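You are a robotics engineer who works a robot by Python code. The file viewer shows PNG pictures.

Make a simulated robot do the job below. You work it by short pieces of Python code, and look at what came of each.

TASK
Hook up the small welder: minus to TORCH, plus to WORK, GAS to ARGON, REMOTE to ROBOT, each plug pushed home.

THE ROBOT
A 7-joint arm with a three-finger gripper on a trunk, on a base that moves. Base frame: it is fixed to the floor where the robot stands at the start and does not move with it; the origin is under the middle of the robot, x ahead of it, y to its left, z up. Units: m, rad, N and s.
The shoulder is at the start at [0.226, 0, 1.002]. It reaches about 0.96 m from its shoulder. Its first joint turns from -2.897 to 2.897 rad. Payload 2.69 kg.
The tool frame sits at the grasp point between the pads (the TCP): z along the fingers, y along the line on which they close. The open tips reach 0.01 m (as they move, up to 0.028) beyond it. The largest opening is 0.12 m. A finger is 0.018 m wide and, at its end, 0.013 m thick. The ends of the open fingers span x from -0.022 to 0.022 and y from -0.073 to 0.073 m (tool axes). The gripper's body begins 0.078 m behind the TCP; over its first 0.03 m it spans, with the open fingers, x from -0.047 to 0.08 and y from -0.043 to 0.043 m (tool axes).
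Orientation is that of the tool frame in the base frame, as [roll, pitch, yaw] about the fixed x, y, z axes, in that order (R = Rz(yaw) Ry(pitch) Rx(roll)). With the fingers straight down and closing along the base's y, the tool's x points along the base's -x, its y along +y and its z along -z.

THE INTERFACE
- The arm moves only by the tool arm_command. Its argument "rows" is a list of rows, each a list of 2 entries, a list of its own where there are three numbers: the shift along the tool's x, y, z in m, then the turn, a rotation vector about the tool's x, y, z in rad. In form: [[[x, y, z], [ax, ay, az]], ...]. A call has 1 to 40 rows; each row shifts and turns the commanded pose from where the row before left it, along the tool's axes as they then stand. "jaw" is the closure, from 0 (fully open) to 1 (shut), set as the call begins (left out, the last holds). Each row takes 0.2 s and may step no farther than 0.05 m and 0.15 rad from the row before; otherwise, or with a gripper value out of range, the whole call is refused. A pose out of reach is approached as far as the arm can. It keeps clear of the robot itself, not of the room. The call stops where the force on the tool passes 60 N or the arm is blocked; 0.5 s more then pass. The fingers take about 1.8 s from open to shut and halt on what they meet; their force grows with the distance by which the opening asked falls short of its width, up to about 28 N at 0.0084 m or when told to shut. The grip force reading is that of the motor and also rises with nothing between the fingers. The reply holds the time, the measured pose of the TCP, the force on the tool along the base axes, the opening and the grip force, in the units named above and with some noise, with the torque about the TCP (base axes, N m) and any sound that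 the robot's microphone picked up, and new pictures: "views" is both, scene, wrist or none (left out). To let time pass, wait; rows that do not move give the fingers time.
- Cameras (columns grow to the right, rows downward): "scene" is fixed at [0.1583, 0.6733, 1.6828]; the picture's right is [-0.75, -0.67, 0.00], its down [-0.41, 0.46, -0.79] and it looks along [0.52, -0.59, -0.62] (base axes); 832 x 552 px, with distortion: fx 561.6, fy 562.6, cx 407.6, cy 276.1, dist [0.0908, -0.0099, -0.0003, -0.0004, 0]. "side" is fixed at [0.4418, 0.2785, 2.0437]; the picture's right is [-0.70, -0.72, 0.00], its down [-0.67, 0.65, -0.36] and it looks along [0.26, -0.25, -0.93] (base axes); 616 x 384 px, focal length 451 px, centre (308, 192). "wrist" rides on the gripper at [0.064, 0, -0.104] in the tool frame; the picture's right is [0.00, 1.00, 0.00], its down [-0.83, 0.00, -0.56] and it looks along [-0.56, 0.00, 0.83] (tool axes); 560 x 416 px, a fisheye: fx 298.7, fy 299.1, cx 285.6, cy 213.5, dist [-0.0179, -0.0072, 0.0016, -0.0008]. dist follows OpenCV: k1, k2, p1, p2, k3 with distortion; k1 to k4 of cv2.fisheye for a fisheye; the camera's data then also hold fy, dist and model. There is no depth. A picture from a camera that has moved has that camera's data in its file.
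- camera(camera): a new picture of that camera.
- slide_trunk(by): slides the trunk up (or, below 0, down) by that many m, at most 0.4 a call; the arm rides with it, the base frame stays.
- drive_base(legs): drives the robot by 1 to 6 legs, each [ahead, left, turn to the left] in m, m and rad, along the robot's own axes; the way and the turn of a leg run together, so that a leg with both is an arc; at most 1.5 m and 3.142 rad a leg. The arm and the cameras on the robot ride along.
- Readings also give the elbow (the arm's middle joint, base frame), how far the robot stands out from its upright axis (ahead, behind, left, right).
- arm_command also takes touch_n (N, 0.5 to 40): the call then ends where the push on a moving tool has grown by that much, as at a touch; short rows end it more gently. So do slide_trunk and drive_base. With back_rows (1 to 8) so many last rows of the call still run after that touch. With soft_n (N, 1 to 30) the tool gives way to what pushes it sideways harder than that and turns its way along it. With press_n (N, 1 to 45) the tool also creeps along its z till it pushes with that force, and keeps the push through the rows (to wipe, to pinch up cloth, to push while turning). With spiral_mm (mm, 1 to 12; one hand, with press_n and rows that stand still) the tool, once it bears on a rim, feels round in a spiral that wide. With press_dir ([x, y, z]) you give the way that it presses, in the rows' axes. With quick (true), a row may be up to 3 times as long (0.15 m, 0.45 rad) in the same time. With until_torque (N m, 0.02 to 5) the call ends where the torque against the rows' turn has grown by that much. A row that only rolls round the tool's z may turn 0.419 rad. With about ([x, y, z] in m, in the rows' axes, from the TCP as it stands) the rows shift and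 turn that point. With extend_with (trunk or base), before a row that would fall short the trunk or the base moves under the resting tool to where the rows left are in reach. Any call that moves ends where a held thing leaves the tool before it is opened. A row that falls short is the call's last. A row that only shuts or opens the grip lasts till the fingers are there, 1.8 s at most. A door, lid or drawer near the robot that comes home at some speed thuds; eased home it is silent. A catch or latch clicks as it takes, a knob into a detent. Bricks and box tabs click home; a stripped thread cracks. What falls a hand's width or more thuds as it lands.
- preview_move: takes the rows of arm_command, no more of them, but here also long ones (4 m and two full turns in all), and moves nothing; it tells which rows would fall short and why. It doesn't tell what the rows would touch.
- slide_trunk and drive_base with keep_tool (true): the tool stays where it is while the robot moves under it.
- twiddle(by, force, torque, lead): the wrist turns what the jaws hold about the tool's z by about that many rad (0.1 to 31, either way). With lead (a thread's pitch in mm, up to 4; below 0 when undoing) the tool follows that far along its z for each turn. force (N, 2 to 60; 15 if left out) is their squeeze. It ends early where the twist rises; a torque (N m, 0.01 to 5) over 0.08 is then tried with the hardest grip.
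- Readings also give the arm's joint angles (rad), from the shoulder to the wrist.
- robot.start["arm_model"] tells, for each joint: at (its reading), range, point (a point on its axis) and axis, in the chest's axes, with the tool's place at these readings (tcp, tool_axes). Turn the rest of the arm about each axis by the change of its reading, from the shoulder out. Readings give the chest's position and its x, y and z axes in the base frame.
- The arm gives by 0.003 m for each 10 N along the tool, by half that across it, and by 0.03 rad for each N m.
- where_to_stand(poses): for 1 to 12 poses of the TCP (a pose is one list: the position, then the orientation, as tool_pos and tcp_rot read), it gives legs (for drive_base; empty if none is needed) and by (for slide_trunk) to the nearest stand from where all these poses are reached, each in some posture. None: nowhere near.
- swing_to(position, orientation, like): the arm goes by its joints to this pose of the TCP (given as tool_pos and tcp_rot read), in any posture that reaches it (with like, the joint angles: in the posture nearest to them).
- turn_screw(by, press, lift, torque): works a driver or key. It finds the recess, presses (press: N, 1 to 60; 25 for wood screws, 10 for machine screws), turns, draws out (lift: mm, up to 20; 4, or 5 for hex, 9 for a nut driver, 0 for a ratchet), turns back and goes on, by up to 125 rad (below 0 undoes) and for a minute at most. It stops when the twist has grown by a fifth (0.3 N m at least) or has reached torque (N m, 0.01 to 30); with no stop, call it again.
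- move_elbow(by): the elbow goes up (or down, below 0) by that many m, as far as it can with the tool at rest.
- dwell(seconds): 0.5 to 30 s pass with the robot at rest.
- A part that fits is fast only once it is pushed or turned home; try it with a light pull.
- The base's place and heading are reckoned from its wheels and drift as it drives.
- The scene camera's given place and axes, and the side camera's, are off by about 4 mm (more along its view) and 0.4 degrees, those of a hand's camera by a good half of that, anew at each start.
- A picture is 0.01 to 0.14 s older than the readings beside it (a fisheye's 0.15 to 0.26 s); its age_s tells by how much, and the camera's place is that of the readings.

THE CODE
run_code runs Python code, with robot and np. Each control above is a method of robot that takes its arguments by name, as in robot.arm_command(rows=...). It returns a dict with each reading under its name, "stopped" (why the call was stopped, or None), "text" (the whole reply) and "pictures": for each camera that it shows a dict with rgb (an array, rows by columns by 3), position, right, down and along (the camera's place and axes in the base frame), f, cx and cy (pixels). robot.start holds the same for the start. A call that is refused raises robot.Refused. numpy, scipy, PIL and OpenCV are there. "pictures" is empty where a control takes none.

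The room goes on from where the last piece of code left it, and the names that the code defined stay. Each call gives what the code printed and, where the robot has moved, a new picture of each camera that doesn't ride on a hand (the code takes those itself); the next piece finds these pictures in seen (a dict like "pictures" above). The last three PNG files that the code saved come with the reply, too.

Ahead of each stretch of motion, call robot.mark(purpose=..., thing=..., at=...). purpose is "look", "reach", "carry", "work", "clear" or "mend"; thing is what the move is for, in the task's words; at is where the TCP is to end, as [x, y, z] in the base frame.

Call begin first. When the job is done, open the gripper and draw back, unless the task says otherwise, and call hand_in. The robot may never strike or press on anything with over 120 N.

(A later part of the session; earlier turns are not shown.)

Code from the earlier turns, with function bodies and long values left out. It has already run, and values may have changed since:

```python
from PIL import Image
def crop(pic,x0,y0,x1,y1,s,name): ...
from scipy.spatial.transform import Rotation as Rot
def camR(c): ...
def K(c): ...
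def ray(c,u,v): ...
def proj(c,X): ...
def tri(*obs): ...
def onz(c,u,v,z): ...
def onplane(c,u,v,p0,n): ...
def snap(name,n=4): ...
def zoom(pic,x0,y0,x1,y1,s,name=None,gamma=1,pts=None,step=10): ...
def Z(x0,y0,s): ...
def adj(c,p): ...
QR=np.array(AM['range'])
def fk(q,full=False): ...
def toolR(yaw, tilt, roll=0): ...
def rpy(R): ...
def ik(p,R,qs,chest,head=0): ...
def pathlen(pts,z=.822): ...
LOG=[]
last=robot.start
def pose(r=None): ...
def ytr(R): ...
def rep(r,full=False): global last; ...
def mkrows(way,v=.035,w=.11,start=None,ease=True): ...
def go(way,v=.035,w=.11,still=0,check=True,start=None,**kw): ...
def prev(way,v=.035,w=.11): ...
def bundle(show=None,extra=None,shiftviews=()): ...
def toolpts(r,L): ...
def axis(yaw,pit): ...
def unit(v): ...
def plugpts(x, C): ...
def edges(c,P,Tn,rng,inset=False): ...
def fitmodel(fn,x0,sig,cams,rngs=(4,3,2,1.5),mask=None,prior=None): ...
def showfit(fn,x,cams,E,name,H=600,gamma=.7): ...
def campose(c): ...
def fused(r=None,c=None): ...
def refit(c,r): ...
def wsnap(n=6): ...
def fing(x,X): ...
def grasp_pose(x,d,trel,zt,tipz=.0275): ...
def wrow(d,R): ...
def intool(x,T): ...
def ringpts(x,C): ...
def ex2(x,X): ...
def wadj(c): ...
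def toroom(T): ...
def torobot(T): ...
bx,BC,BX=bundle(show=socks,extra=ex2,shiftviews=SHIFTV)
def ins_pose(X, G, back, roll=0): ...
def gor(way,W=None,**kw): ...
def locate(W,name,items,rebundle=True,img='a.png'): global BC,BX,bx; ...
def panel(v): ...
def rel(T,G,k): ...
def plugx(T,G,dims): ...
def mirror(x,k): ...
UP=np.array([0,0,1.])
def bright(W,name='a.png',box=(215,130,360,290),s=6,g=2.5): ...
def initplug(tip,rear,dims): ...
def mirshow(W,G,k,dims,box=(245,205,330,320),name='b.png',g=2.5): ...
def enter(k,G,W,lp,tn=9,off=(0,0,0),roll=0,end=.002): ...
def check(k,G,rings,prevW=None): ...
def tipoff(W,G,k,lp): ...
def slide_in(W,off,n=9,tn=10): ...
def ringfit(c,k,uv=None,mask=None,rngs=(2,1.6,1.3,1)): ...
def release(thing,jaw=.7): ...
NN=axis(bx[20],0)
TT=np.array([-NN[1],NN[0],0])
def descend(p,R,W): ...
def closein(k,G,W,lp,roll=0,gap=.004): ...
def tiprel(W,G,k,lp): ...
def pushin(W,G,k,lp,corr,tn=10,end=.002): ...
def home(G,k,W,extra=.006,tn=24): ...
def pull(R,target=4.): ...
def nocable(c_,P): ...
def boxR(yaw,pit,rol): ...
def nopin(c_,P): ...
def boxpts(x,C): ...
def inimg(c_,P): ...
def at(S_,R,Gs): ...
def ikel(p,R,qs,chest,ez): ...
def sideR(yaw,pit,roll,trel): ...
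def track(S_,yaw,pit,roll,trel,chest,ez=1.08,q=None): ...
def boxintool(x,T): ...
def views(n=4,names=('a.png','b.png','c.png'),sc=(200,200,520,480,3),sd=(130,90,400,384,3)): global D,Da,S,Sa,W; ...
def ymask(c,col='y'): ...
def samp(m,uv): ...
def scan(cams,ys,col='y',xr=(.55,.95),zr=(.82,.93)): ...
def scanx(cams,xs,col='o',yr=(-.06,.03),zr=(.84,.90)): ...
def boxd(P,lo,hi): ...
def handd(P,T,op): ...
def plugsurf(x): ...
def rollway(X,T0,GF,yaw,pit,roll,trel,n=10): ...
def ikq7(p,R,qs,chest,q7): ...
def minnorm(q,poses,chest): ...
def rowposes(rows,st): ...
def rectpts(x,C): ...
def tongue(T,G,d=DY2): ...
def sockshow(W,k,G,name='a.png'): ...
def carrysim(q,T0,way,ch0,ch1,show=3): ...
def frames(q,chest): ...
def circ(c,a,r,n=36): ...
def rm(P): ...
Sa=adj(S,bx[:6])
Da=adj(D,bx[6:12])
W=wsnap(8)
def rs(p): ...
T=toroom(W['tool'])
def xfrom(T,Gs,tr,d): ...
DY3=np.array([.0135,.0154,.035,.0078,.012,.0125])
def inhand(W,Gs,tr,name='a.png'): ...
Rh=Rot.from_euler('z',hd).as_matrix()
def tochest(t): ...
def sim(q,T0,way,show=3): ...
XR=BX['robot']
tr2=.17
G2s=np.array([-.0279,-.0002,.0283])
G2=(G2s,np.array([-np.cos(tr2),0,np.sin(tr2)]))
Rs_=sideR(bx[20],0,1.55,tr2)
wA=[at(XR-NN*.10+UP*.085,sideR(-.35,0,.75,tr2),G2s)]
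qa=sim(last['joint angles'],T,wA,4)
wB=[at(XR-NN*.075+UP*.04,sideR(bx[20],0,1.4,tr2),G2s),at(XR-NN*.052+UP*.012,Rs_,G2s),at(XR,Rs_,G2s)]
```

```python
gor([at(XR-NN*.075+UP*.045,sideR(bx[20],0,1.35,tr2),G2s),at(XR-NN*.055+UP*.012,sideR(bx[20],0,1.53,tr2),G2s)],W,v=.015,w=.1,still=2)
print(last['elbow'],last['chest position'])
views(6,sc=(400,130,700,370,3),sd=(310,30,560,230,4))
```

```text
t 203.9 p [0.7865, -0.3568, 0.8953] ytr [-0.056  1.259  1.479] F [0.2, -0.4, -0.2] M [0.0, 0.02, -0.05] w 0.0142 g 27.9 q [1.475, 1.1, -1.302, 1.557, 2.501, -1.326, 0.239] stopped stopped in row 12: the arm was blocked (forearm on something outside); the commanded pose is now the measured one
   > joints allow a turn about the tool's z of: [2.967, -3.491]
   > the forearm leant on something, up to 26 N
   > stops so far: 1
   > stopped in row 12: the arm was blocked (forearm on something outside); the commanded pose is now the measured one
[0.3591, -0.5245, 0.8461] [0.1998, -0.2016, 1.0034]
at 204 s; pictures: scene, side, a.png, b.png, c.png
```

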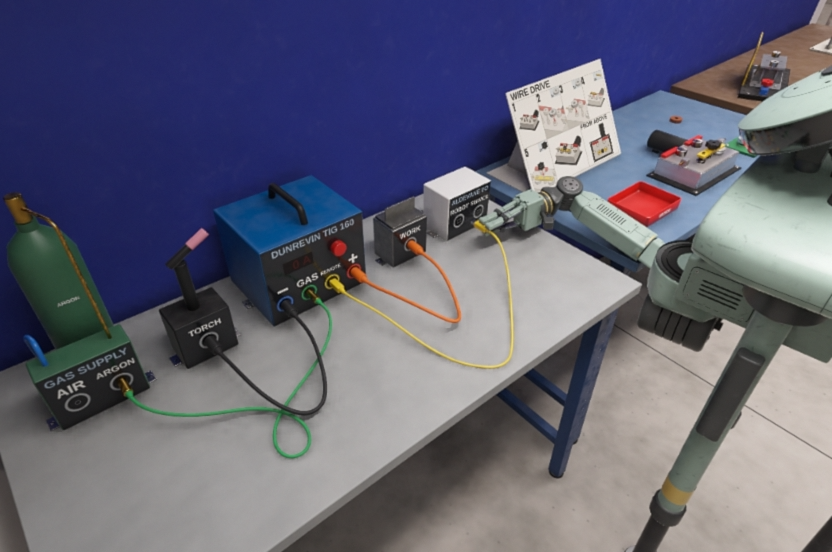

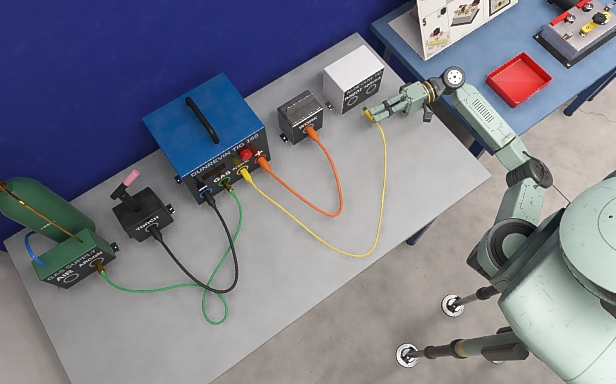

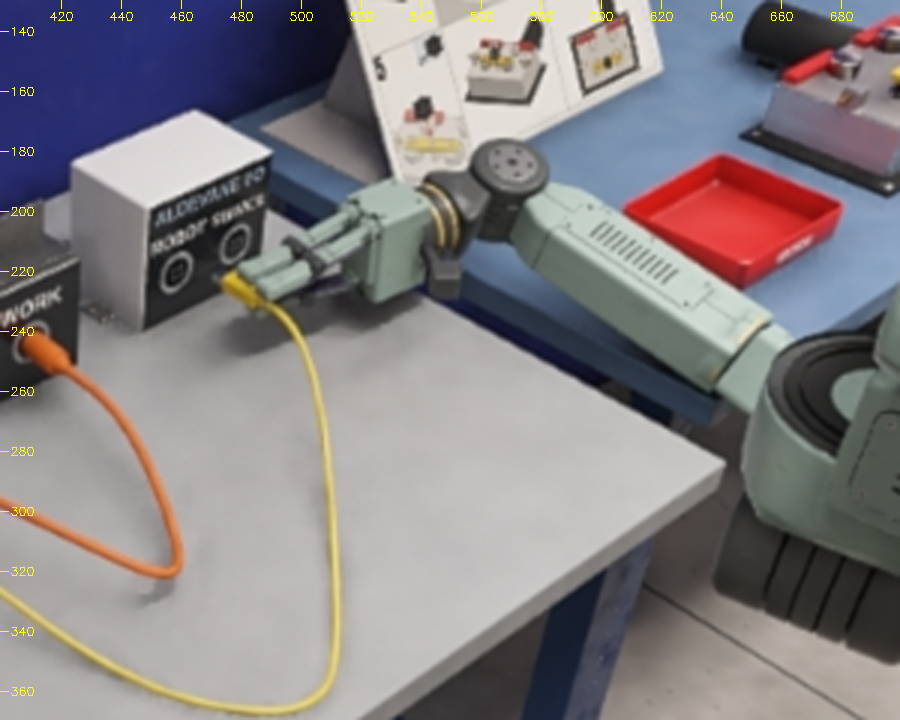

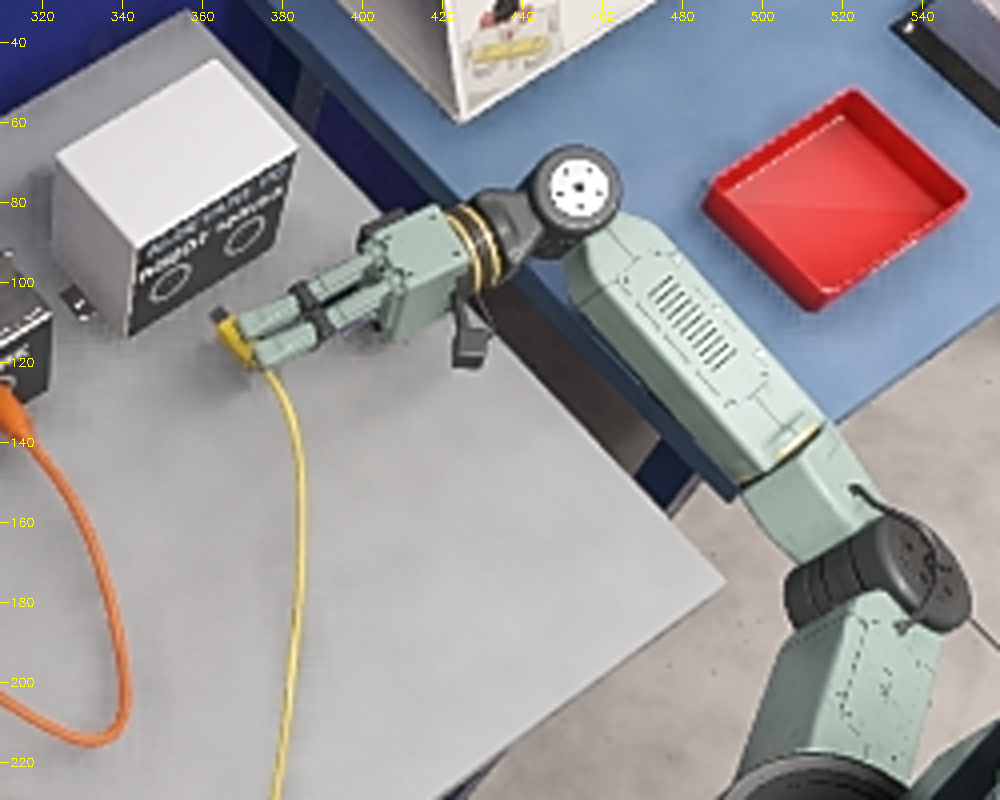

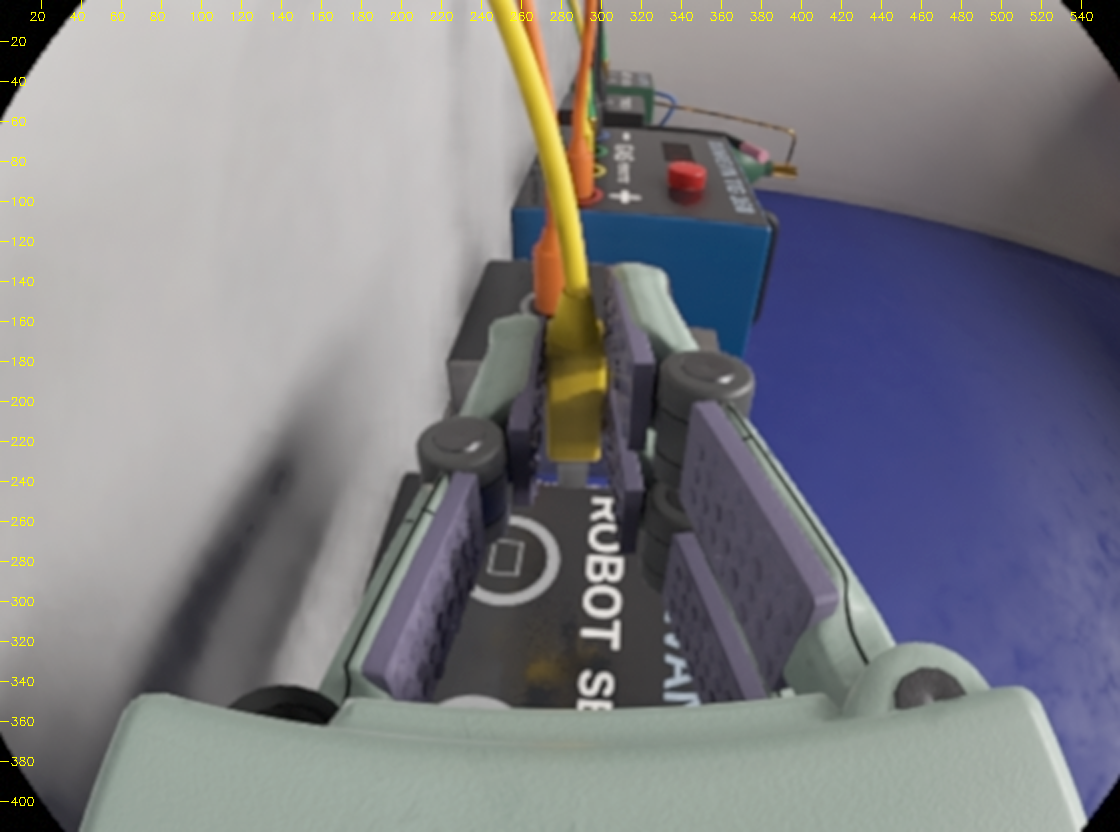

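```python
Wside=W;Sside=Sa;Dside=Da;qhit=np.array(last['joint angles'])
robot.mark(purpose='mend',thing='ROBOT plug of the yellow lead',at=last['tool_pos'])
rep(robot.move_elbow(by=.06));print(last['elbow'])
print(tri((Sa,637,263),(Da,494.5,152)),tri((Sa,641,283.7),(Da,491,174.7)))
chh=np.array(last['chest position'])
def fromchest(p): return toroom((Rh@p+chh,np.eye(3)))[0]
F=frames(qhit,np.zeros(3));print([np.round(fromchest(f[0]),3) for f in F],Rh@F[4][1],Rh@F[5][1])
Tf=at(XR,sideR(bx[20],0,1.54,tr2),G2s)
for ez in(0,.04,.08,.12):
    q,er,el=ikel(*tochest(Tf),np.array([1.3,1.75,-2.1,1.28,.4,1.3,2.6]),np.zeros(3),ez);F=frames(q,np.zeros(3));a=Rh@F[5][1]
    print(np.round(q,2),round(er,4),np.round(fromchest(el),3),np.round(fromchest(F[5][0]),3),'low',round(.035*abs(a[2])+.033*np.sqrt(1-a[2]**2),4))
print([ (l['time_s'],l['joint angles'][1]) for l in LOG[-22:]])
```

```text
t 204.8 p [0.7873, -0.3585, 0.8949] ytr [-0.077  1.235  1.48 ] F [-0.6, 0.1, 0.0] M [-0.01, -0.01, -0.01] w 0.0142 g 27.9 q [1.508, 1.3, -1.522, 1.555, 2.761, -1.229, 0.056] stopped None
   > the forearm leant on something, up to 14 N
   > stops so far: 1
[0.3507, -0.5524, 0.9082]
(array([ 0.483 , -0.5394,  0.8232]), [array([0.19, 0.01]), array([-0.12,  0.01])]) (array([ 0.4444, -0.4767,  0.817 ]), [array([-0.25,  0.02]), array([0.22, 0.08])])
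[array([ 0.305, -0.204,  1.103]), array([ 0.305, -0.204,  1.003]), array([ 0.312, -0.3  ,  0.954]), array([ 0.364, -0.525,  0.848]), array([ 0.478, -0.563,  0.858]), array([ 0.716, -0.577,  0.915]), array([ 0.739, -0.511,  0.909])] [ 0.9711 -0.0624  0.2303] [ 0.2175 -0.1657 -0.9619]
[ 1.26  1.61 -1.97  1.28  0.24  1.29  2.76] 0.0 [ 0.442 -0.538  1.003] [ 0.778 -0.584  0.877] low 0.0447
[ 1.18  1.74 -2.18  1.28  0.48  1.34  2.62] 0.0 [ 0.461 -0.527  1.043] [ 0.778 -0.584  0.877] low 0.0468
[ 1.06  1.87 -2.44  1.28  0.74  1.44  2.47] 0.0 [ 0.491 -0.503  1.082] [ 0.778 -0.584  0.877] low 0.0479
[ 1.03  1.9  -2.52  1.28  0.81  1.47  2.44] 0.0004 [ 0.499 -0.496  1.091] [ 0.778 -0.584  0.877] low 0.048
[(160.7, 1.81), (162.5, 1.801), (163.4, 1.794), (164.5, 1.794), (168.2, 1.25), (169.8, 1.0), (171.2, 1.0), (175.7, 1.841), (176.9, 1.85), (179.0, 1.841), (181.4, 1.834), (182.5, 1.833), (183.7, 1.829), (187.0, 1.939), (189.8, 1.89), (191.1, 1.888), (193.4, 1.936), (197.1, 1.937), (199.5, 1.288), (201.2, 1.969), (203.9, 1.1), (204.8, 1.3)]
at 205 s; pictures: scene, side
```

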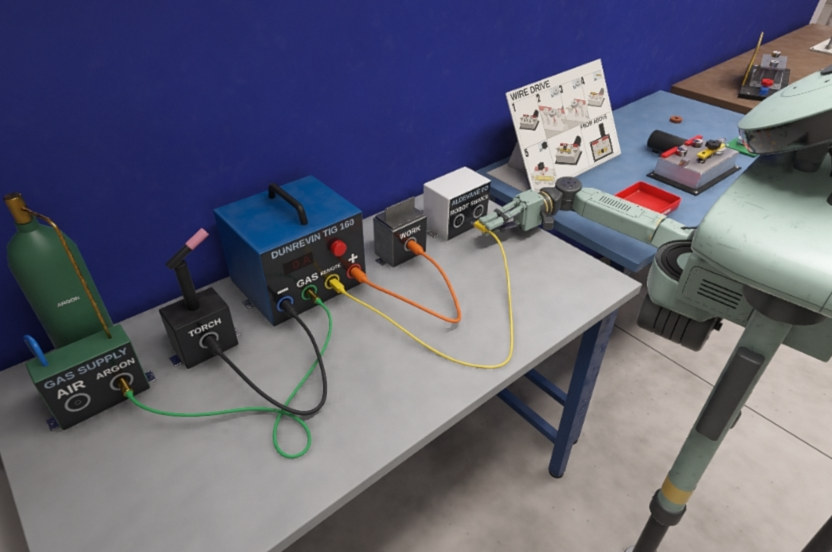

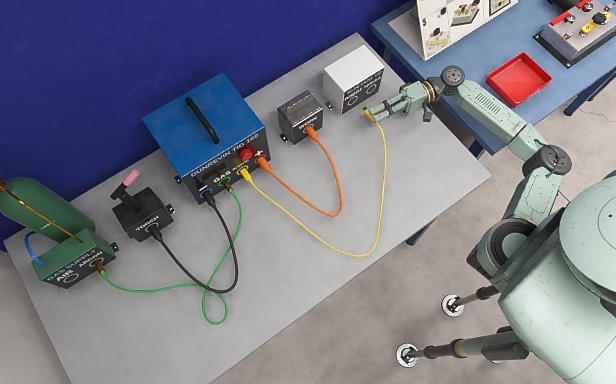

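```python
def ctl(q,poses,k=.1):
    out=[];q=np.array(q);rg=QR[:,1]-QR[:,0];lo=QR[:,0]+.1*rg;hi=QR[:,1]-.1*rg
    for p,R in poses:
        for it in range(4):
            a,b=fk(q);F=frames(q,np.zeros(3));J=np.array([np.r_[np.cross(ax,a-c),ax] for c,ax in F]).T;Jp=np.linalg.pinv(J)
            q=q+Jp@np.r_[p-a,Rot.from_matrix(R@b.T).as_rotvec()]+(np.eye(7)-Jp@J)@(np.clip(q,lo,hi)-q)*k*(it==0)
        out.append(q.copy())
    return out
def info(q):
    a,b=fk(q);F=frames(q,np.zeros(3));Rr=toroom((np.zeros(3),Rh@b))[1];p=fromchest(a)
    return np.round(q,2),'tip',np.round(p+Rr@(G2s+G2[1]*.0125),3),'z',np.round(Rr[:,2],2),'ax',np.round(Rr@G2[1],2),'el',np.round(fromchest(F[3][0]),2),'fa',np.round(fromchest(F[4][0])[2],3),'wr',np.round(fromchest(F[5][0]),3)
def toolof(q): a,b=fk(q);return toroom((Rh@a+chh,Rh@b))
qs=np.array([1.648,1.969,-1.464,1.937,2.545,-0.969,0.508]);T0=toolof(qs)
ps=[tochest(t) for t in rowposes(mkrows([at(XR-NN*.075+UP*.045,sideR(bx[20],0,1.35,tr2),G2s),at(XR-NN*.055+UP*.012,sideR(bx[20],0,1.53,tr2),G2s)],v=.015,w=.1,start=T0),T0)]
print(len(ps))
for k in(.15,.25,.35): print(k,np.round(ctl(qs,ps,k)[-2:],2))
qn=np.array(last['joint angles']);T0=toolof(qn)
for yw,rl,pos in((-.5,1.25,[.81,-.34,.96]),(-.7,1.25,[.80,-.37,.97]),(-.85,1.3,[.80,-.39,.975])):
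    wy=[at(XR-NN*.068+UP*.055,sideR(-.22,0,1.35,tr2),G2s),at(pos,sideR(yw,0,rl,tr2),G2s)]
    o=ctl(qn,[tochest(t) for t in rowposes(mkrows(wy,v=.025,w=.11,start=T0),T0)],.25)
    print('---',yw,min(info(q)[10] for q in o));qa=o[-1]
    Tb=at(XR-NN*.08+UP*.08,sideR(-.45,0,1.4,tr2),G2s)
    qb,er,el=ikel(*tochest(Tb),np.array([1.5,1.75,-2.,1.7,.5,1.,2.5]),np.zeros(3),.10)
    for s in np.linspace(0,1,7): print(*info(qa+(qb-qa)*s))
```

```text
11
0.15 [[ 1.49  1.18 -1.41  1.54  2.63 -1.28  0.15]
 [ 1.47  1.14 -1.4   1.52  2.62 -1.29  0.15]]
0.25 [[ 1.48  1.13 -1.35  1.54  2.56 -1.3   0.2 ]
 [ 1.46  1.09 -1.34  1.52  2.55 -1.32  0.19]]
0.35 [[ 1.47  1.09 -1.31  1.54  2.51 -1.33  0.23]
 [ 1.45  1.05 -1.29  1.52  2.5  -1.34  0.23]]
--- -0.5 0.912
[ 1.72  1.46 -1.39  1.98  2.44 -0.84  0.57] tip [ 0.821 -0.346  0.96 ] z [ 0.6   0.74 -0.31] ax [ 0.88 -0.48  0.  ] el [ 0.28 -0.56  0.97] fa 0.991 wr [ 0.631 -0.518  1.041]
[ 1.72  1.53 -1.46  1.97  2.09 -0.57  0.94] tip [ 0.871 -0.423  0.936] z [ 0.8   0.47 -0.37] ax [ 0.66 -0.75  0.01] el [ 0.28 -0.56  0.99] fa 1.004 wr [ 0.637 -0.514  1.032]
[ 1.71  1.6  -1.53  1.97  1.73 -0.3   1.31] tip [ 0.899 -0.479  0.955] z [ 0.92  0.27 -0.27] ax [ 0.46 -0.88  0.08] el [ 0.28 -0.56  1.01] fa 1.018 wr [ 0.641 -0.512  1.023]
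[ 1.71  1.67 -1.6   1.97  1.38 -0.04  1.69] tip [ 0.91  -0.491  0.993] z [ 0.97  0.23 -0.1 ] ax [ 0.4  -0.91  0.13] el [ 0.29 -0.56  1.04] fa 1.031 wr [ 0.643 -0.512  1.015]
[ 1.7   1.74 -1.67  1.96  1.02  0.23  2.06] tip [ 0.904 -0.456  1.019] z [0.93 0.36 0.03] ax [ 0.5  -0.85  0.17] el [ 0.29 -0.56  1.06] fa 1.045 wr [ 0.642 -0.515  1.006]
[ 1.7   1.81 -1.74  1.96  0.66  0.5   2.44] tip [ 0.877 -0.393  1.008] z [0.8  0.59 0.01] ax [ 0.71 -0.68  0.15] el [ 0.29 -0.56  1.08] fa 1.058 wr [ 0.64  -0.519  0.999]
[ 1.69  1.88 -1.81  1.95  0.31  0.77  2.81] tip [ 0.821 -0.336  0.949] z [ 0.57  0.8  -0.17] ax [ 0.9  -0.43  0.  ] el [ 0.29 -0.55  1.1 ] fa 1.072 wr [ 0.635 -0.526  0.993]
--- -0.7 0.915
[ 1.84  1.53 -1.42  2.1   2.38 -0.65  0.71] tip [ 0.81  -0.378  0.97 ] z [ 0.73  0.61 -0.31] ax [ 0.76 -0.64  0.  ] el [ 0.24 -0.56  1.  ] fa 1.014 wr [ 0.589 -0.509  1.051]
[ 1.82  1.59 -1.48  2.07  2.03 -0.41  1.06] tip [ 0.851 -0.444  0.961] z [ 0.87  0.38 -0.31] ax [ 0.56 -0.83  0.03] el [ 0.24 -0.56  1.01] fa 1.023 wr [ 0.601 -0.508  1.039]
[ 1.79  1.65 -1.55  2.05  1.69 -0.18  1.41] tip [ 0.876 -0.483  0.982] z [ 0.95  0.24 -0.19] ax [ 0.42 -0.9   0.08] el [ 0.25 -0.56  1.03] fa 1.032 wr [ 0.612 -0.509  1.028]
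[ 1.77  1.71 -1.62  2.03  1.34  0.06  1.76] tip [ 0.888 -0.483  1.012] z [ 0.97  0.25 -0.04] ax [ 0.41 -0.9   0.13] el [ 0.26 -0.56  1.05] fa 1.042 wr [ 0.621 -0.511  1.018]
[ 1.74  1.76 -1.68  2.    1.    0.29  2.11] tip [ 0.886 -0.445  1.027] z [0.92 0.4  0.05] ax [ 0.54 -0.83  0.16] el [ 0.27 -0.56  1.07] fa 1.052 wr [ 0.627 -0.515  1.008]
[ 1.72  1.82 -1.75  1.98  0.65  0.53  2.46] tip [ 0.866 -0.387  1.008] z [0.79 0.62 0.01] ax [ 0.73 -0.67  0.13] el [ 0.28 -0.56  1.09] fa 1.062 wr [ 0.632 -0.519  1.   ]
[ 1.69  1.88 -1.81  1.95  0.31  0.77  2.81] tip [ 0.821 -0.336  0.949] z [ 0.57  0.8  -0.17] ax [ 0.9  -0.43  0.  ] el [ 0.29 -0.55  1.1 ] fa 1.072 wr [ 0.635 -0.526  0.993]
--- -0.85 0.913
[ 1.91  1.57 -1.46  2.18  2.31 -0.46  0.83] tip [ 0.808 -0.399  0.975] z [ 0.83  0.5  -0.26] ax [ 0.66 -0.75  0.  ] el [ 0.21 -0.55  1.01] fa 1.02 wr [ 0.568 -0.498  1.043]
[ 1.87  1.62 -1.51  2.14  1.98 -0.26  1.16] tip [ 0.841 -0.453  0.976] z [ 0.92  0.32 -0.22] ax [ 0.5  -0.87  0.03] el [ 0.23 -0.56  1.02] fa 1.028 wr [ 0.583 -0.501  1.033]
[ 1.84  1.67 -1.57  2.1   1.64 -0.05  1.49] tip [ 0.863 -0.479  0.998] z [ 0.96  0.24 -0.11] ax [ 0.41 -0.91  0.08] el [ 0.24 -0.56  1.04] fa 1.036 wr [ 0.596 -0.504  1.023]
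[ 1.8   1.72 -1.63  2.06  1.31  0.15  1.82] tip [ 0.874 -0.47   1.021] z [0.96 0.29 0.01] ax [ 0.44 -0.89  0.12] el [ 0.25 -0.56  1.06] fa 1.044 wr [ 0.608 -0.508  1.013]
[ 1.76  1.77 -1.69  2.03  0.97  0.36  2.15] tip [ 0.874 -0.432  1.029] z [0.9  0.44 0.07] ax [ 0.57 -0.81  0.14] el [ 0.27 -0.56  1.07] fa 1.053 wr [ 0.618 -0.513  1.005]
[ 1.73  1.83 -1.75  1.99  0.64  0.56  2.48] tip [ 0.857 -0.38   1.006] z [0.77 0.64 0.01] ax [ 0.75 -0.65  0.12] el [ 0.28 -0.55  1.09] fa 1.063 wr [ 0.627 -0.519  0.998]
[ 1.69  1.88 -1.81  1.95  0.31  0.77  2.81] tip [ 0.821 -0.336  0.949] z [ 0.57  0.8  -0.17] ax [ 0.9  -0.43  0.  ] el [ 0.29 -0.55  1.1 ] fa 1.072 wr [ 0.635 -0.526  0.993]
at 205 s; pictures: none, as the robot has not moved
```

```python
wy=[at(XR-NN*.075+UP*.06,sideR(-.25,0,1.35,tr2),G2s),at([.775,-.35,1.0],sideR(-.6,0,1.25,tr2),G2s)]
rowsA=mkrows(wy,v=.025,w=.11,start=T0)
o=ctl(qn,[tochest(t) for t in rowposes(rowsA,T0)],.35);qa=o[-1]
print([info(q)[10] for q in o])
Tb=at([.775,-.33,.985],sideR(-.4,0,1.45,tr2),G2s)
qb,er,el=ikel(*tochest(Tb),np.array([1.5,1.75,-2.,1.7,.5,1.,2.5]),np.zeros(3),.14)
for s in np.linspace(0,1,7): print(*info(qa+(qb-qa)*s))
Rs_=sideR(bx[20],0,1.525,tr2)
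wC=[at(XR-NN*.075+UP*.04,sideR(bx[20],0,1.51,tr2),G2s),at(XR-NN*.055+UP*.012,Rs_,G2s),at(XR-NN*.035,Rs_,G2s),at(XR,Rs_,G2s)]
ps=[tochest(t) for t in rowposes(mkrows(wC,v=.015,w=.1,start=Tb),Tb)]
for q in ctl(qb,ps+[ps[-1]]*20,.35)[::3]: print(*info(q))
```

```text
[np.float64(0.907), np.float64(0.926), np.float64(0.943), np.float64(0.959), np.float64(0.978), np.float64(1.001), np.float64(1.012)]
[ 1.84  1.48 -1.3   2.11  2.38 -0.81  0.75] tip [ 0.785 -0.357  1.   ] z [ 0.67  0.68 -0.31] ax [ 0.83 -0.56  0.  ] el [ 0.24 -0.56  0.98] fa 1.012 wr [ 0.579 -0.509  1.081]
[ 1.83  1.56 -1.39  2.09  2.07 -0.52  1.08] tip [ 0.838 -0.43   0.989] z [ 0.85  0.42 -0.31] ax [ 0.6  -0.8   0.01] el [ 0.24 -0.56  1.01] fa 1.028 wr [ 0.593 -0.507  1.068]
[ 1.81  1.65 -1.47  2.07  1.75 -0.24  1.4 ] tip [ 0.867 -0.478  1.009] z [ 0.95  0.25 -0.19] ax [ 0.43 -0.9   0.07] el [ 0.25 -0.56  1.03] fa 1.044 wr [ 0.604 -0.507  1.055]
[ 1.8   1.74 -1.56  2.05  1.43  0.05  1.73] tip [ 0.878 -0.484  1.042] z [ 0.97  0.24 -0.02] ax [ 0.4  -0.91  0.13] el [ 0.25 -0.56  1.06] fa 1.059 wr [ 0.611 -0.509  1.043]
[ 1.78  1.82 -1.65  2.03  1.11  0.33  2.06] tip [ 0.873 -0.448  1.06 ] z [0.92 0.39 0.09] ax [ 0.52 -0.83  0.17] el [ 0.26 -0.55  1.09] fa 1.075 wr [ 0.614 -0.515  1.031]
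[ 1.77  1.91 -1.74  2.01  0.79  0.62  2.39] tip [ 0.845 -0.388  1.043] z [0.78 0.63 0.06] ax [ 0.74 -0.66  0.15] el [ 0.27 -0.54  1.12] fa 1.092 wr [ 0.614 -0.524  1.022]
[ 1.76  2.   -1.83  1.99  0.47  0.91  2.72] tip [ 0.787 -0.335  0.985] z [ 0.54  0.84 -0.12] ax [ 0.92 -0.39  0.  ] el [ 0.27 -0.54  1.14] fa 1.109 wr [ 0.61  -0.535  1.016]
[ 1.73  1.99 -1.86  1.97  0.47  0.93  2.7 ] tip [ 0.789 -0.335  0.979] z [ 0.52  0.85 -0.11] ax [ 0.93 -0.37 -0.  ] el [ 0.28 -0.54  1.14] fa 1.106 wr [ 0.617 -0.539  1.009]
[ 1.57  1.93 -1.98  1.8   0.45  1.08  2.65] tip [ 0.808 -0.334  0.943] z [ 0.42  0.9  -0.09] ax [ 0.97 -0.26 -0.  ] el [ 0.33 -0.55  1.12] fa 1.074 wr [ 0.66  -0.558  0.965]
[ 1.41  1.86 -2.08  1.61  0.43  1.24  2.62] tip [ 0.828 -0.334  0.908] z [ 0.32  0.95 -0.06] ax [ 0.99 -0.16  0.  ] el [ 0.38 -0.55  1.09] fa 1.041 wr [ 0.705 -0.572  0.923]
[ 1.32  1.79 -2.15  1.49  0.44  1.27  2.58] tip [ 0.854 -0.338  0.875] z [ 0.32  0.95 -0.05] ax [ 0.99 -0.16  0.  ] el [ 0.42 -0.54  1.06] fa 1.012 wr [ 0.731 -0.576  0.887]
[ 1.21  1.75 -2.16  1.32  0.45  1.32  2.62] tip [ 0.894 -0.344  0.869] z [ 0.32  0.95 -0.05] ax [ 0.99 -0.16  0.  ] el [ 0.45 -0.53  1.05] fa 1.001 wr [ 0.771 -0.583  0.881]
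[ 1.19  1.74 -2.17  1.28  0.46  1.33  2.62] tip [ 0.901 -0.345  0.869] z [ 0.32  0.95 -0.05] ax [ 0.99 -0.16  0.  ] el [ 0.46 -0.53  1.04] fa 1.0 wr [ 0.778 -0.584  0.881]
[ 1.18  1.75 -2.18  1.28  0.47  1.33  2.62] tip [ 0.901 -0.345  0.869] z [ 0.32  0.95 -0.05] ax [ 0.99 -0.16  0.  ] el [ 0.46 -0.53  1.05] fa 1.001 wr [ 0.778 -0.584  0.881]
[ 1.18  1.75 -2.18  1.28  0.47  1.33  2.62] tip [ 0.901 -0.345  0.869] z [ 0.32  0.95 -0.05] ax [ 0.99 -0.16  0.  ] el [ 0.46 -0.53  1.05] fa 1.002 wr [ 0.778 -0.584  0.881]
[ 1.18  1.75 -2.18  1.28  0.48  1.33  2.61] tip [ 0.901 -0.345  0.869] z [ 0.32  0.95 -0.05] ax [ 0.99 -0.16  0.  ] el [ 0.46 -0.53  1.05] fa 1.002 wr [ 0.778 -0.584  0.881]
[ 1.18  1.75 -2.18  1.28  0.48  1.33  2.61] tip [ 0.901 -0.345  0.869] z [ 0.32  0.95 -0.05] ax [ 0.99 -0.16  0.  ] el [ 0.46 -0.53  1.05] fa 1.002 wr [ 0.778 -0.584  0.881]
[ 1.18  1.75 -2.19  1.28  0.48  1.33  2.61] tip [ 0.901 -0.345  0.869] z [ 0.32  0.95 -0.05] ax [ 0.99 -0.16  0.  ] el [ 0.46 -0.53  1.05] fa 1.002 wr [ 0.778 -0.584  0.881]
[ 1.18  1.75 -2.19  1.28  0.48  1.33  2.61] tip [ 0.901 -0.345  0.869] z [ 0.32  0.95 -0.05] ax [ 0.99 -0.16  0.  ] el [ 0.46 -0.53  1.05] fa 1.002 wr [ 0.778 -0.584  0.881]
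at 205 s; pictures: none, as the robot has not moved
```

```python
pb,Rb=torobot(Tb)
robot.mark(purpose='mend',thing='ROBOT plug of the yellow lead',at=pb.tolist())
rep(robot.arm_command(rows=mkrows(wy,v=.025,w=.11,start=toroom(fused()))));print(last['elbow'])
if last['stopped'] is None and np.abs(np.array(last['joint angles'])-qa).max()<.2:
    qb,er,el=ikel(*tochest(Tb),qb,np.zeros(3),.13)
    rep(robot.swing_to(position=pb.tolist(),orientation=Rot.from_matrix(Rb).as_euler('xyz').tolist(),like=qb.tolist()));print(last['elbow'],last['chest position'])
views(6,sc=(400,100,700,370,3),sd=(310,30,560,230,4))
```

```text
t 206.7 p [0.7312, -0.3514, 1.0081] ytr [-0.608  0.507  1.254] F [0.0, 0.3, -0.3] M [0.0, 0.0, 0.01] w 0.0142 g 27.9 q [1.834, 1.464, -1.293, 2.105, 2.37, -0.81, 0.761] stopped None
   > joints allow a turn about the tool's z of: [2.618, -4.014]
   > stops so far: 1
[0.2297, -0.5556, 0.9727]
Traceback (most recent call last):
  File "code115", line 7, in <module>
    rep(robot.swing_to(position=pb.tolist(),orientation=Rot.from_matrix(Rb).as_euler('xyz').tolist(),like=qb.tolist()));print(last['elbow'],last['chest position'])
        ~~~~~~~~~~~~~~^^^^^^^^^^^^^^^^^^^^^^^^^^^^^^^^^^^^^^^^^^^^^^^^^^^^^^^^^^^^^^^^^^^^^^^^^^^^^^^^^^^^^^^^^^^^^^^^
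Refused: it found no way there; nothing moved
at 207 s; pictures: scene, side
```

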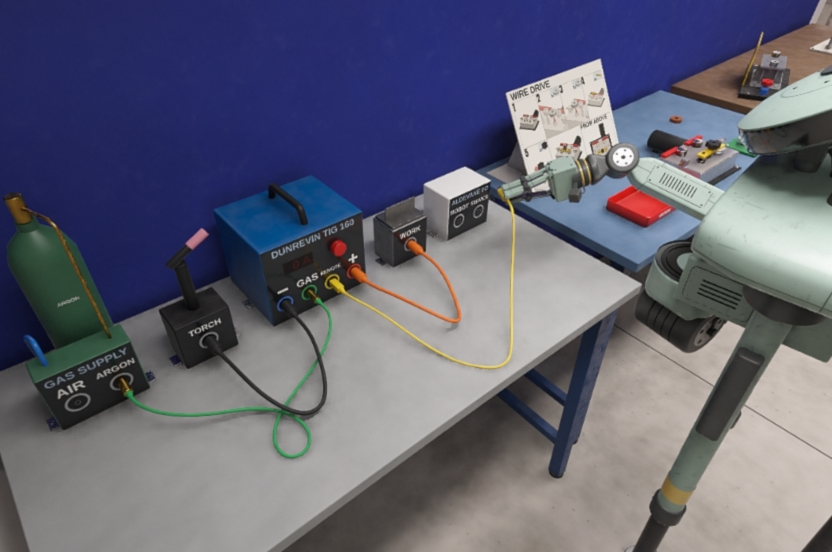

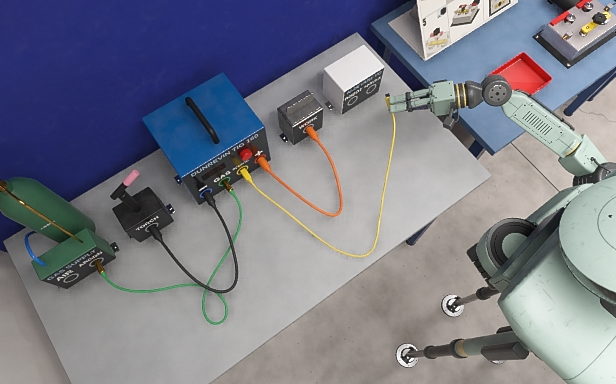

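```python
qa=np.array(last['joint angles'])
qm=np.array([1.87,1.72,-1.6,2.12,.85,.38,2.25]);Tm=toolof(qm)
for s in np.linspace(0,1,5): print(*info(qa+(qm-qa)*s))
wC=[at(XR-NN*.085+UP*.07,sideR(-.3,0,1.5,tr2),G2s),at(XR-NN*.058+UP*.014,Rs_,G2s)]
for q in ctl(qm,[tochest(t) for t in rowposes(mkrows(wC,v=.015,w=.1,start=Tm),Tm)],.35)[::2]: print(*info(q))
pm,Rm=torobot(Tm)
robot.mark(purpose='mend',thing='ROBOT plug of the yellow lead',at=pm.tolist())
try:
    rep(robot.swing_to(position=pm.tolist(),orientation=Rot.from_matrix(Rm).as_euler('xyz').tolist(),like=qm.tolist()));print(last['elbow'],last['chest position'])
except robot.Refused as e: print('refused',e)
```

```text
[ 1.83  1.46 -1.29  2.1   2.37 -0.81  0.76] tip [ 0.787 -0.356  1.   ] z [ 0.67  0.68 -0.31] ax [ 0.83 -0.56 -0.  ] el [ 0.24 -0.56  0.97] fa 1.009 wr [ 0.58  -0.508  1.08 ]
[ 1.84  1.53 -1.37  2.11  1.99 -0.51  1.13] tip [ 0.835 -0.435  0.994] z [ 0.87  0.4  -0.28] ax [ 0.58 -0.82  0.02] el [ 0.24 -0.56  0.99] fa 1.019 wr [ 0.586 -0.505  1.066]
[ 1.85  1.59 -1.45  2.11  1.61 -0.22  1.51] tip [ 0.855 -0.48   1.024] z [ 0.96  0.24 -0.12] ax [ 0.41 -0.91  0.09] el [ 0.23 -0.56  1.01] fa 1.029 wr [ 0.588 -0.504  1.052]
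[ 1.86  1.66 -1.52  2.12  1.23  0.08  1.88] tip [ 0.854 -0.471  1.061] z [0.96 0.27 0.07] ax [ 0.42 -0.9   0.14] el [ 0.23 -0.56  1.04] fa 1.038 wr [ 0.588 -0.505  1.037]
[ 1.87  1.72 -1.6   2.12  0.85  0.38  2.25] tip [ 0.833 -0.415  1.069] z [0.86 0.48 0.15] ax [ 0.6  -0.78  0.18] el [ 0.23 -0.55  1.06] fa 1.047 wr [ 0.585 -0.507  1.022]
[ 1.87  1.75 -1.63  2.12  0.83  0.43  2.28] tip [ 0.83  -0.408  1.062] z [0.85 0.51 0.14] ax [ 0.63 -0.76  0.18] el [ 0.23 -0.55  1.07] fa 1.053 wr [ 0.585 -0.509  1.019]
[ 1.83  1.85 -1.73  2.08  0.76  0.59  2.37] tip [ 0.823 -0.382  1.032] z [0.78 0.62 0.08] ax [ 0.73 -0.66  0.14] el [ 0.24 -0.55  1.1 ] fa 1.071 wr [ 0.592 -0.516  1.005]
[ 1.76  1.9  -1.82  2.02  0.68  0.74  2.46] tip [ 0.819 -0.361  1.002] z [0.69 0.72 0.03] ax [ 0.83 -0.56  0.1 ] el [ 0.27 -0.55  1.11] fa 1.078 wr [ 0.607 -0.526  0.991]
[ 1.67  1.93 -1.91  1.94  0.59  0.89  2.53] tip [ 0.818 -0.345  0.972] z [ 0.58  0.81 -0.02] ax [ 0.9  -0.44  0.06] el [ 0.3  -0.55  1.12] fa 1.078 wr [ 0.63  -0.537  0.976]
[ 1.56  1.94 -2.    1.82  0.52  1.04  2.59] tip [ 0.817 -0.334  0.942] z [ 0.46  0.88 -0.07] ax [ 0.95 -0.31  0.01] el [ 0.33 -0.55  1.12] fa 1.074 wr [ 0.658 -0.55   0.959]
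[ 1.48  1.9  -2.07  1.72  0.48  1.13  2.58] tip [ 0.823 -0.332  0.916] z [ 0.4   0.92 -0.06] ax [ 0.97 -0.24 -0.  ] el [ 0.36 -0.55  1.1 ] fa 1.053 wr [ 0.68  -0.559  0.931]
[ 1.38  1.83 -2.13  1.58  0.45  1.23  2.58] tip [ 0.839 -0.335  0.89 ] z [ 0.34  0.94 -0.05] ax [ 0.99 -0.17 -0.  ] el [ 0.4  -0.55  1.08] fa 1.028 wr [ 0.712 -0.571  0.902]
t 209.3 p [0.7827, -0.3966, 1.0588] ytr [1.243 1.776 1.349] F [0.1, -0.3, 0.5] M [0.02, 0.0, 0.02] w 0.0142 g 28.1 q [1.869, 1.717, -1.599, 2.121, 0.85, 0.375, 2.248] stopped None
   > stops so far: 1
[0.2248, -0.5555, 1.0534] [0.2002, -0.2025, 1.0032]
at 209 s; pictures: scene, side
```

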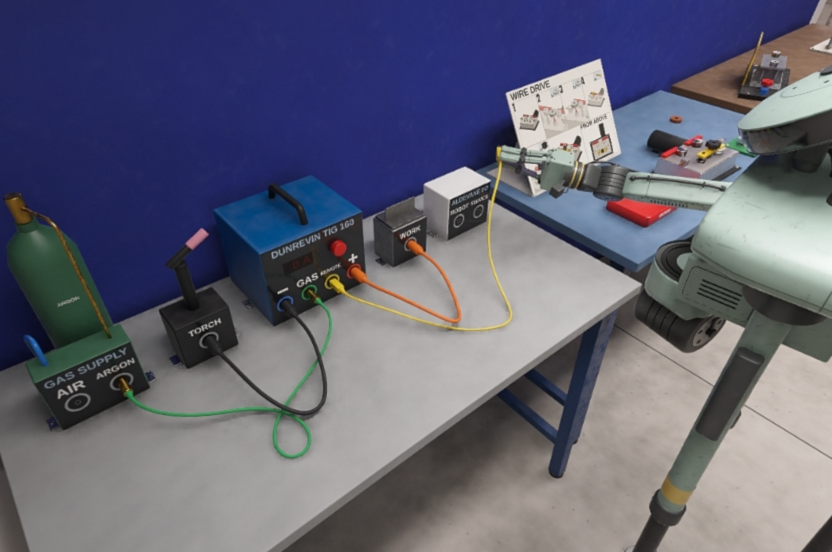

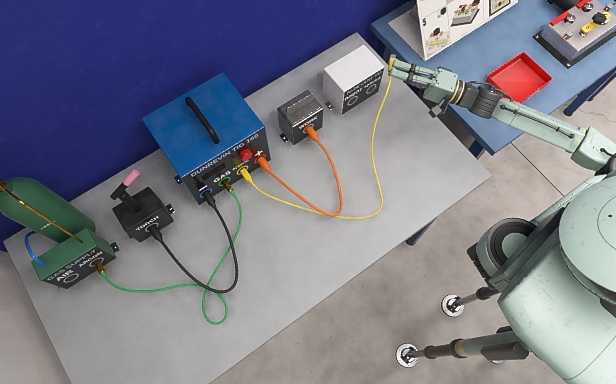

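```python
robot.mark(purpose='carry',thing='ROBOT plug of the yellow lead',at=torobot(at(XR-NN*.016,Rs_,G2s))[0].tolist())
wC=[at(XR-NN*.085+UP*.07,sideR(-.3,0,1.5,tr2),G2s),at(XR-NN*.062+UP*.022,Rs_,G2s),at(XR-NN*.045+UP*.011,Rs_,G2s)]
gor(wC,v=.016,w=.1,still=2);print(last['elbow'])
views(8,sc=(420,140,660,300,4),sd=(320,40,520,170,5))
print(*info(np.array(last['joint angles'])))
```

```text
t 212.6 p [0.8058, -0.3567, 0.8814] ytr [-0.125  1.338  1.522] F [-0.2, 0.1, -0.5] M [0.0, -0.01, -0.01] w 0.0142 g 27.8 q [1.332, 1.754, -2.087, 1.47, 0.38, 1.257, 2.637] stopped None
   > mean force: [0.19, 0.17, -0.16]
   > joints allow a turn about the tool's z of: [0.524, -6.283]
   > stops so far: 1
[0.4083, -0.5483, 1.0529]
[ 1.33  1.75 -2.09  1.47  0.38  1.26  2.64] tip [ 0.859 -0.338  0.88 ] z [ 0.32  0.95 -0.04] ax [ 0.99 -0.15  0.  ] el [ 0.41 -0.55  1.05] fa 1.006 wr [ 0.737 -0.577  0.892]
at 213 s; pictures: scene, side, a.png, b.png, c.png
```

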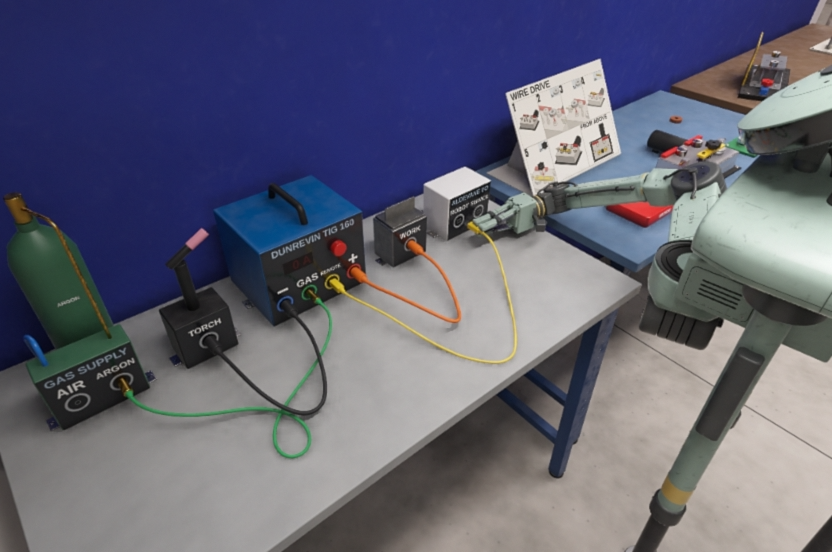

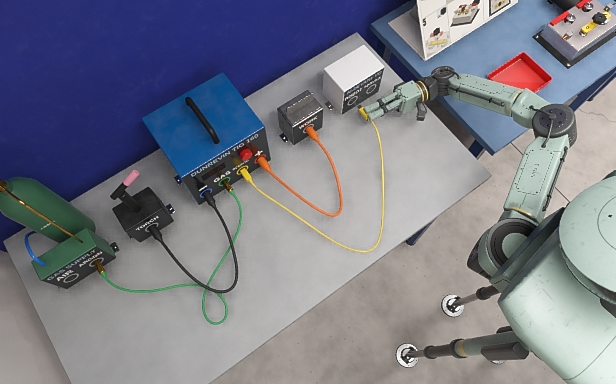

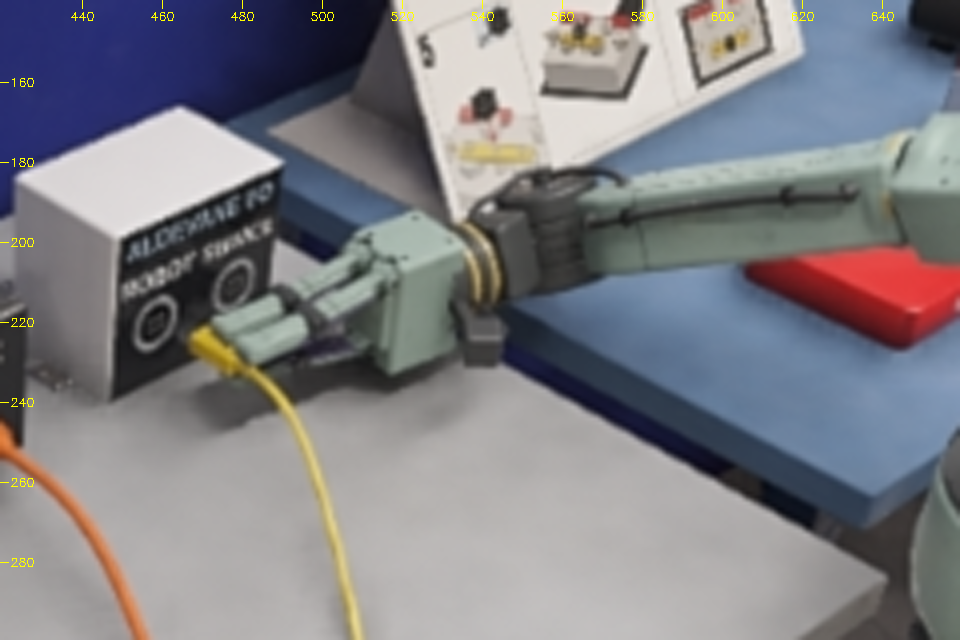

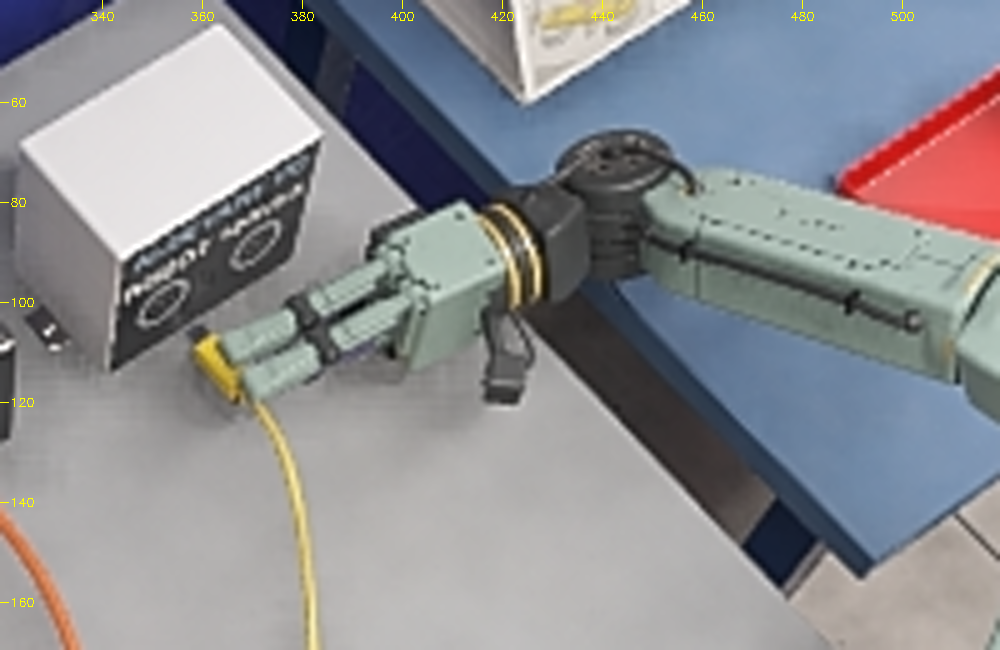

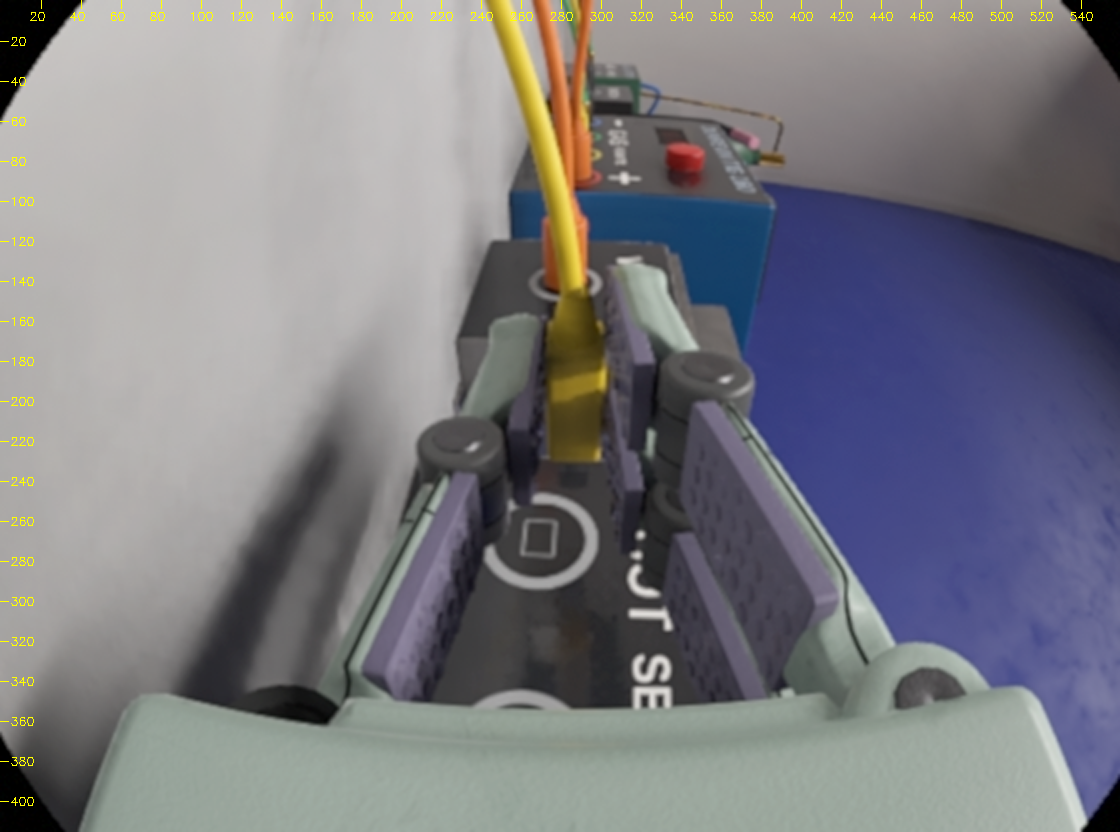

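```python
W=check('robot',G2,['robot','work']);Wc=W['cam']
def tongue2(T,G): return tongue(T,G,DY3)
cs=np.array([XR+TT*a*.0071+UP*b*.0051 for a in(-1,1) for b in(-1,1)])
zoom(W,235,215,315,305,10,'b.png',gamma=.6,pts=proj(Wc,np.r_[cs,tongue2(W['room'],G2)]),step=5)
x0=xfrom(W['room'],G2s,tr2,DY3)
def cen(c,X,r=9):
    m=np.clip(ymask(c),0,1.2);uv=proj(c,X);y,x=np.mgrid[:m.shape[0],:m.shape[1]];w=m*(np.hypot(x-uv[0],y-uv[1])<r)
    return np.array([(w*x).sum(),(w*y).sum()])/w.sum()
ims=[]
for c in(Sa,Da):
    P,_,V=boxpts(x0,c['position']);uv=proj(c,x0[:3])
    ring=np.array([XR+.0171*(TT*np.cos(t)+UP*np.sin(t)) for t in np.linspace(0,6.28,16)])
    ims.append(zoom(c,uv[0]-18,uv[1]-16,int(uv[0]-18)+36,int(uv[1]-16)+32,20,None,gamma=.6,pts=proj(c,np.r_[P[V],ring]),step=5))
Image.fromarray(np.hstack(ims)).save('c.png')
```

```text
robot [-0.0002 -0.0016  0.0003] r 0.01697 0.21 [269.1115 269.0067]
work [-0.0012 -0.0038  0.    ] r 0.01704 0.24 [282.1217 140.5515]
pnp [-0.0002 -0.0012 -0.      0.0007  0.0009  0.0011] [-0.0352 -0.0096  0.0533 -0.0044]
tool by rings [ 0.81   -0.3527  0.8812] [-0.1043  1.3665  1.5249] by readings [ 0.8109 -0.3537  0.8814] [-0.1031  1.3623  1.5235]
REL (array([-0.0439,  0.0016,  0.0106]), array([1.    , 0.0038, 0.0022])) F [-0.2131  0.0678 -0.5   ]
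at 213 s; pictures: b.png, c.png
```

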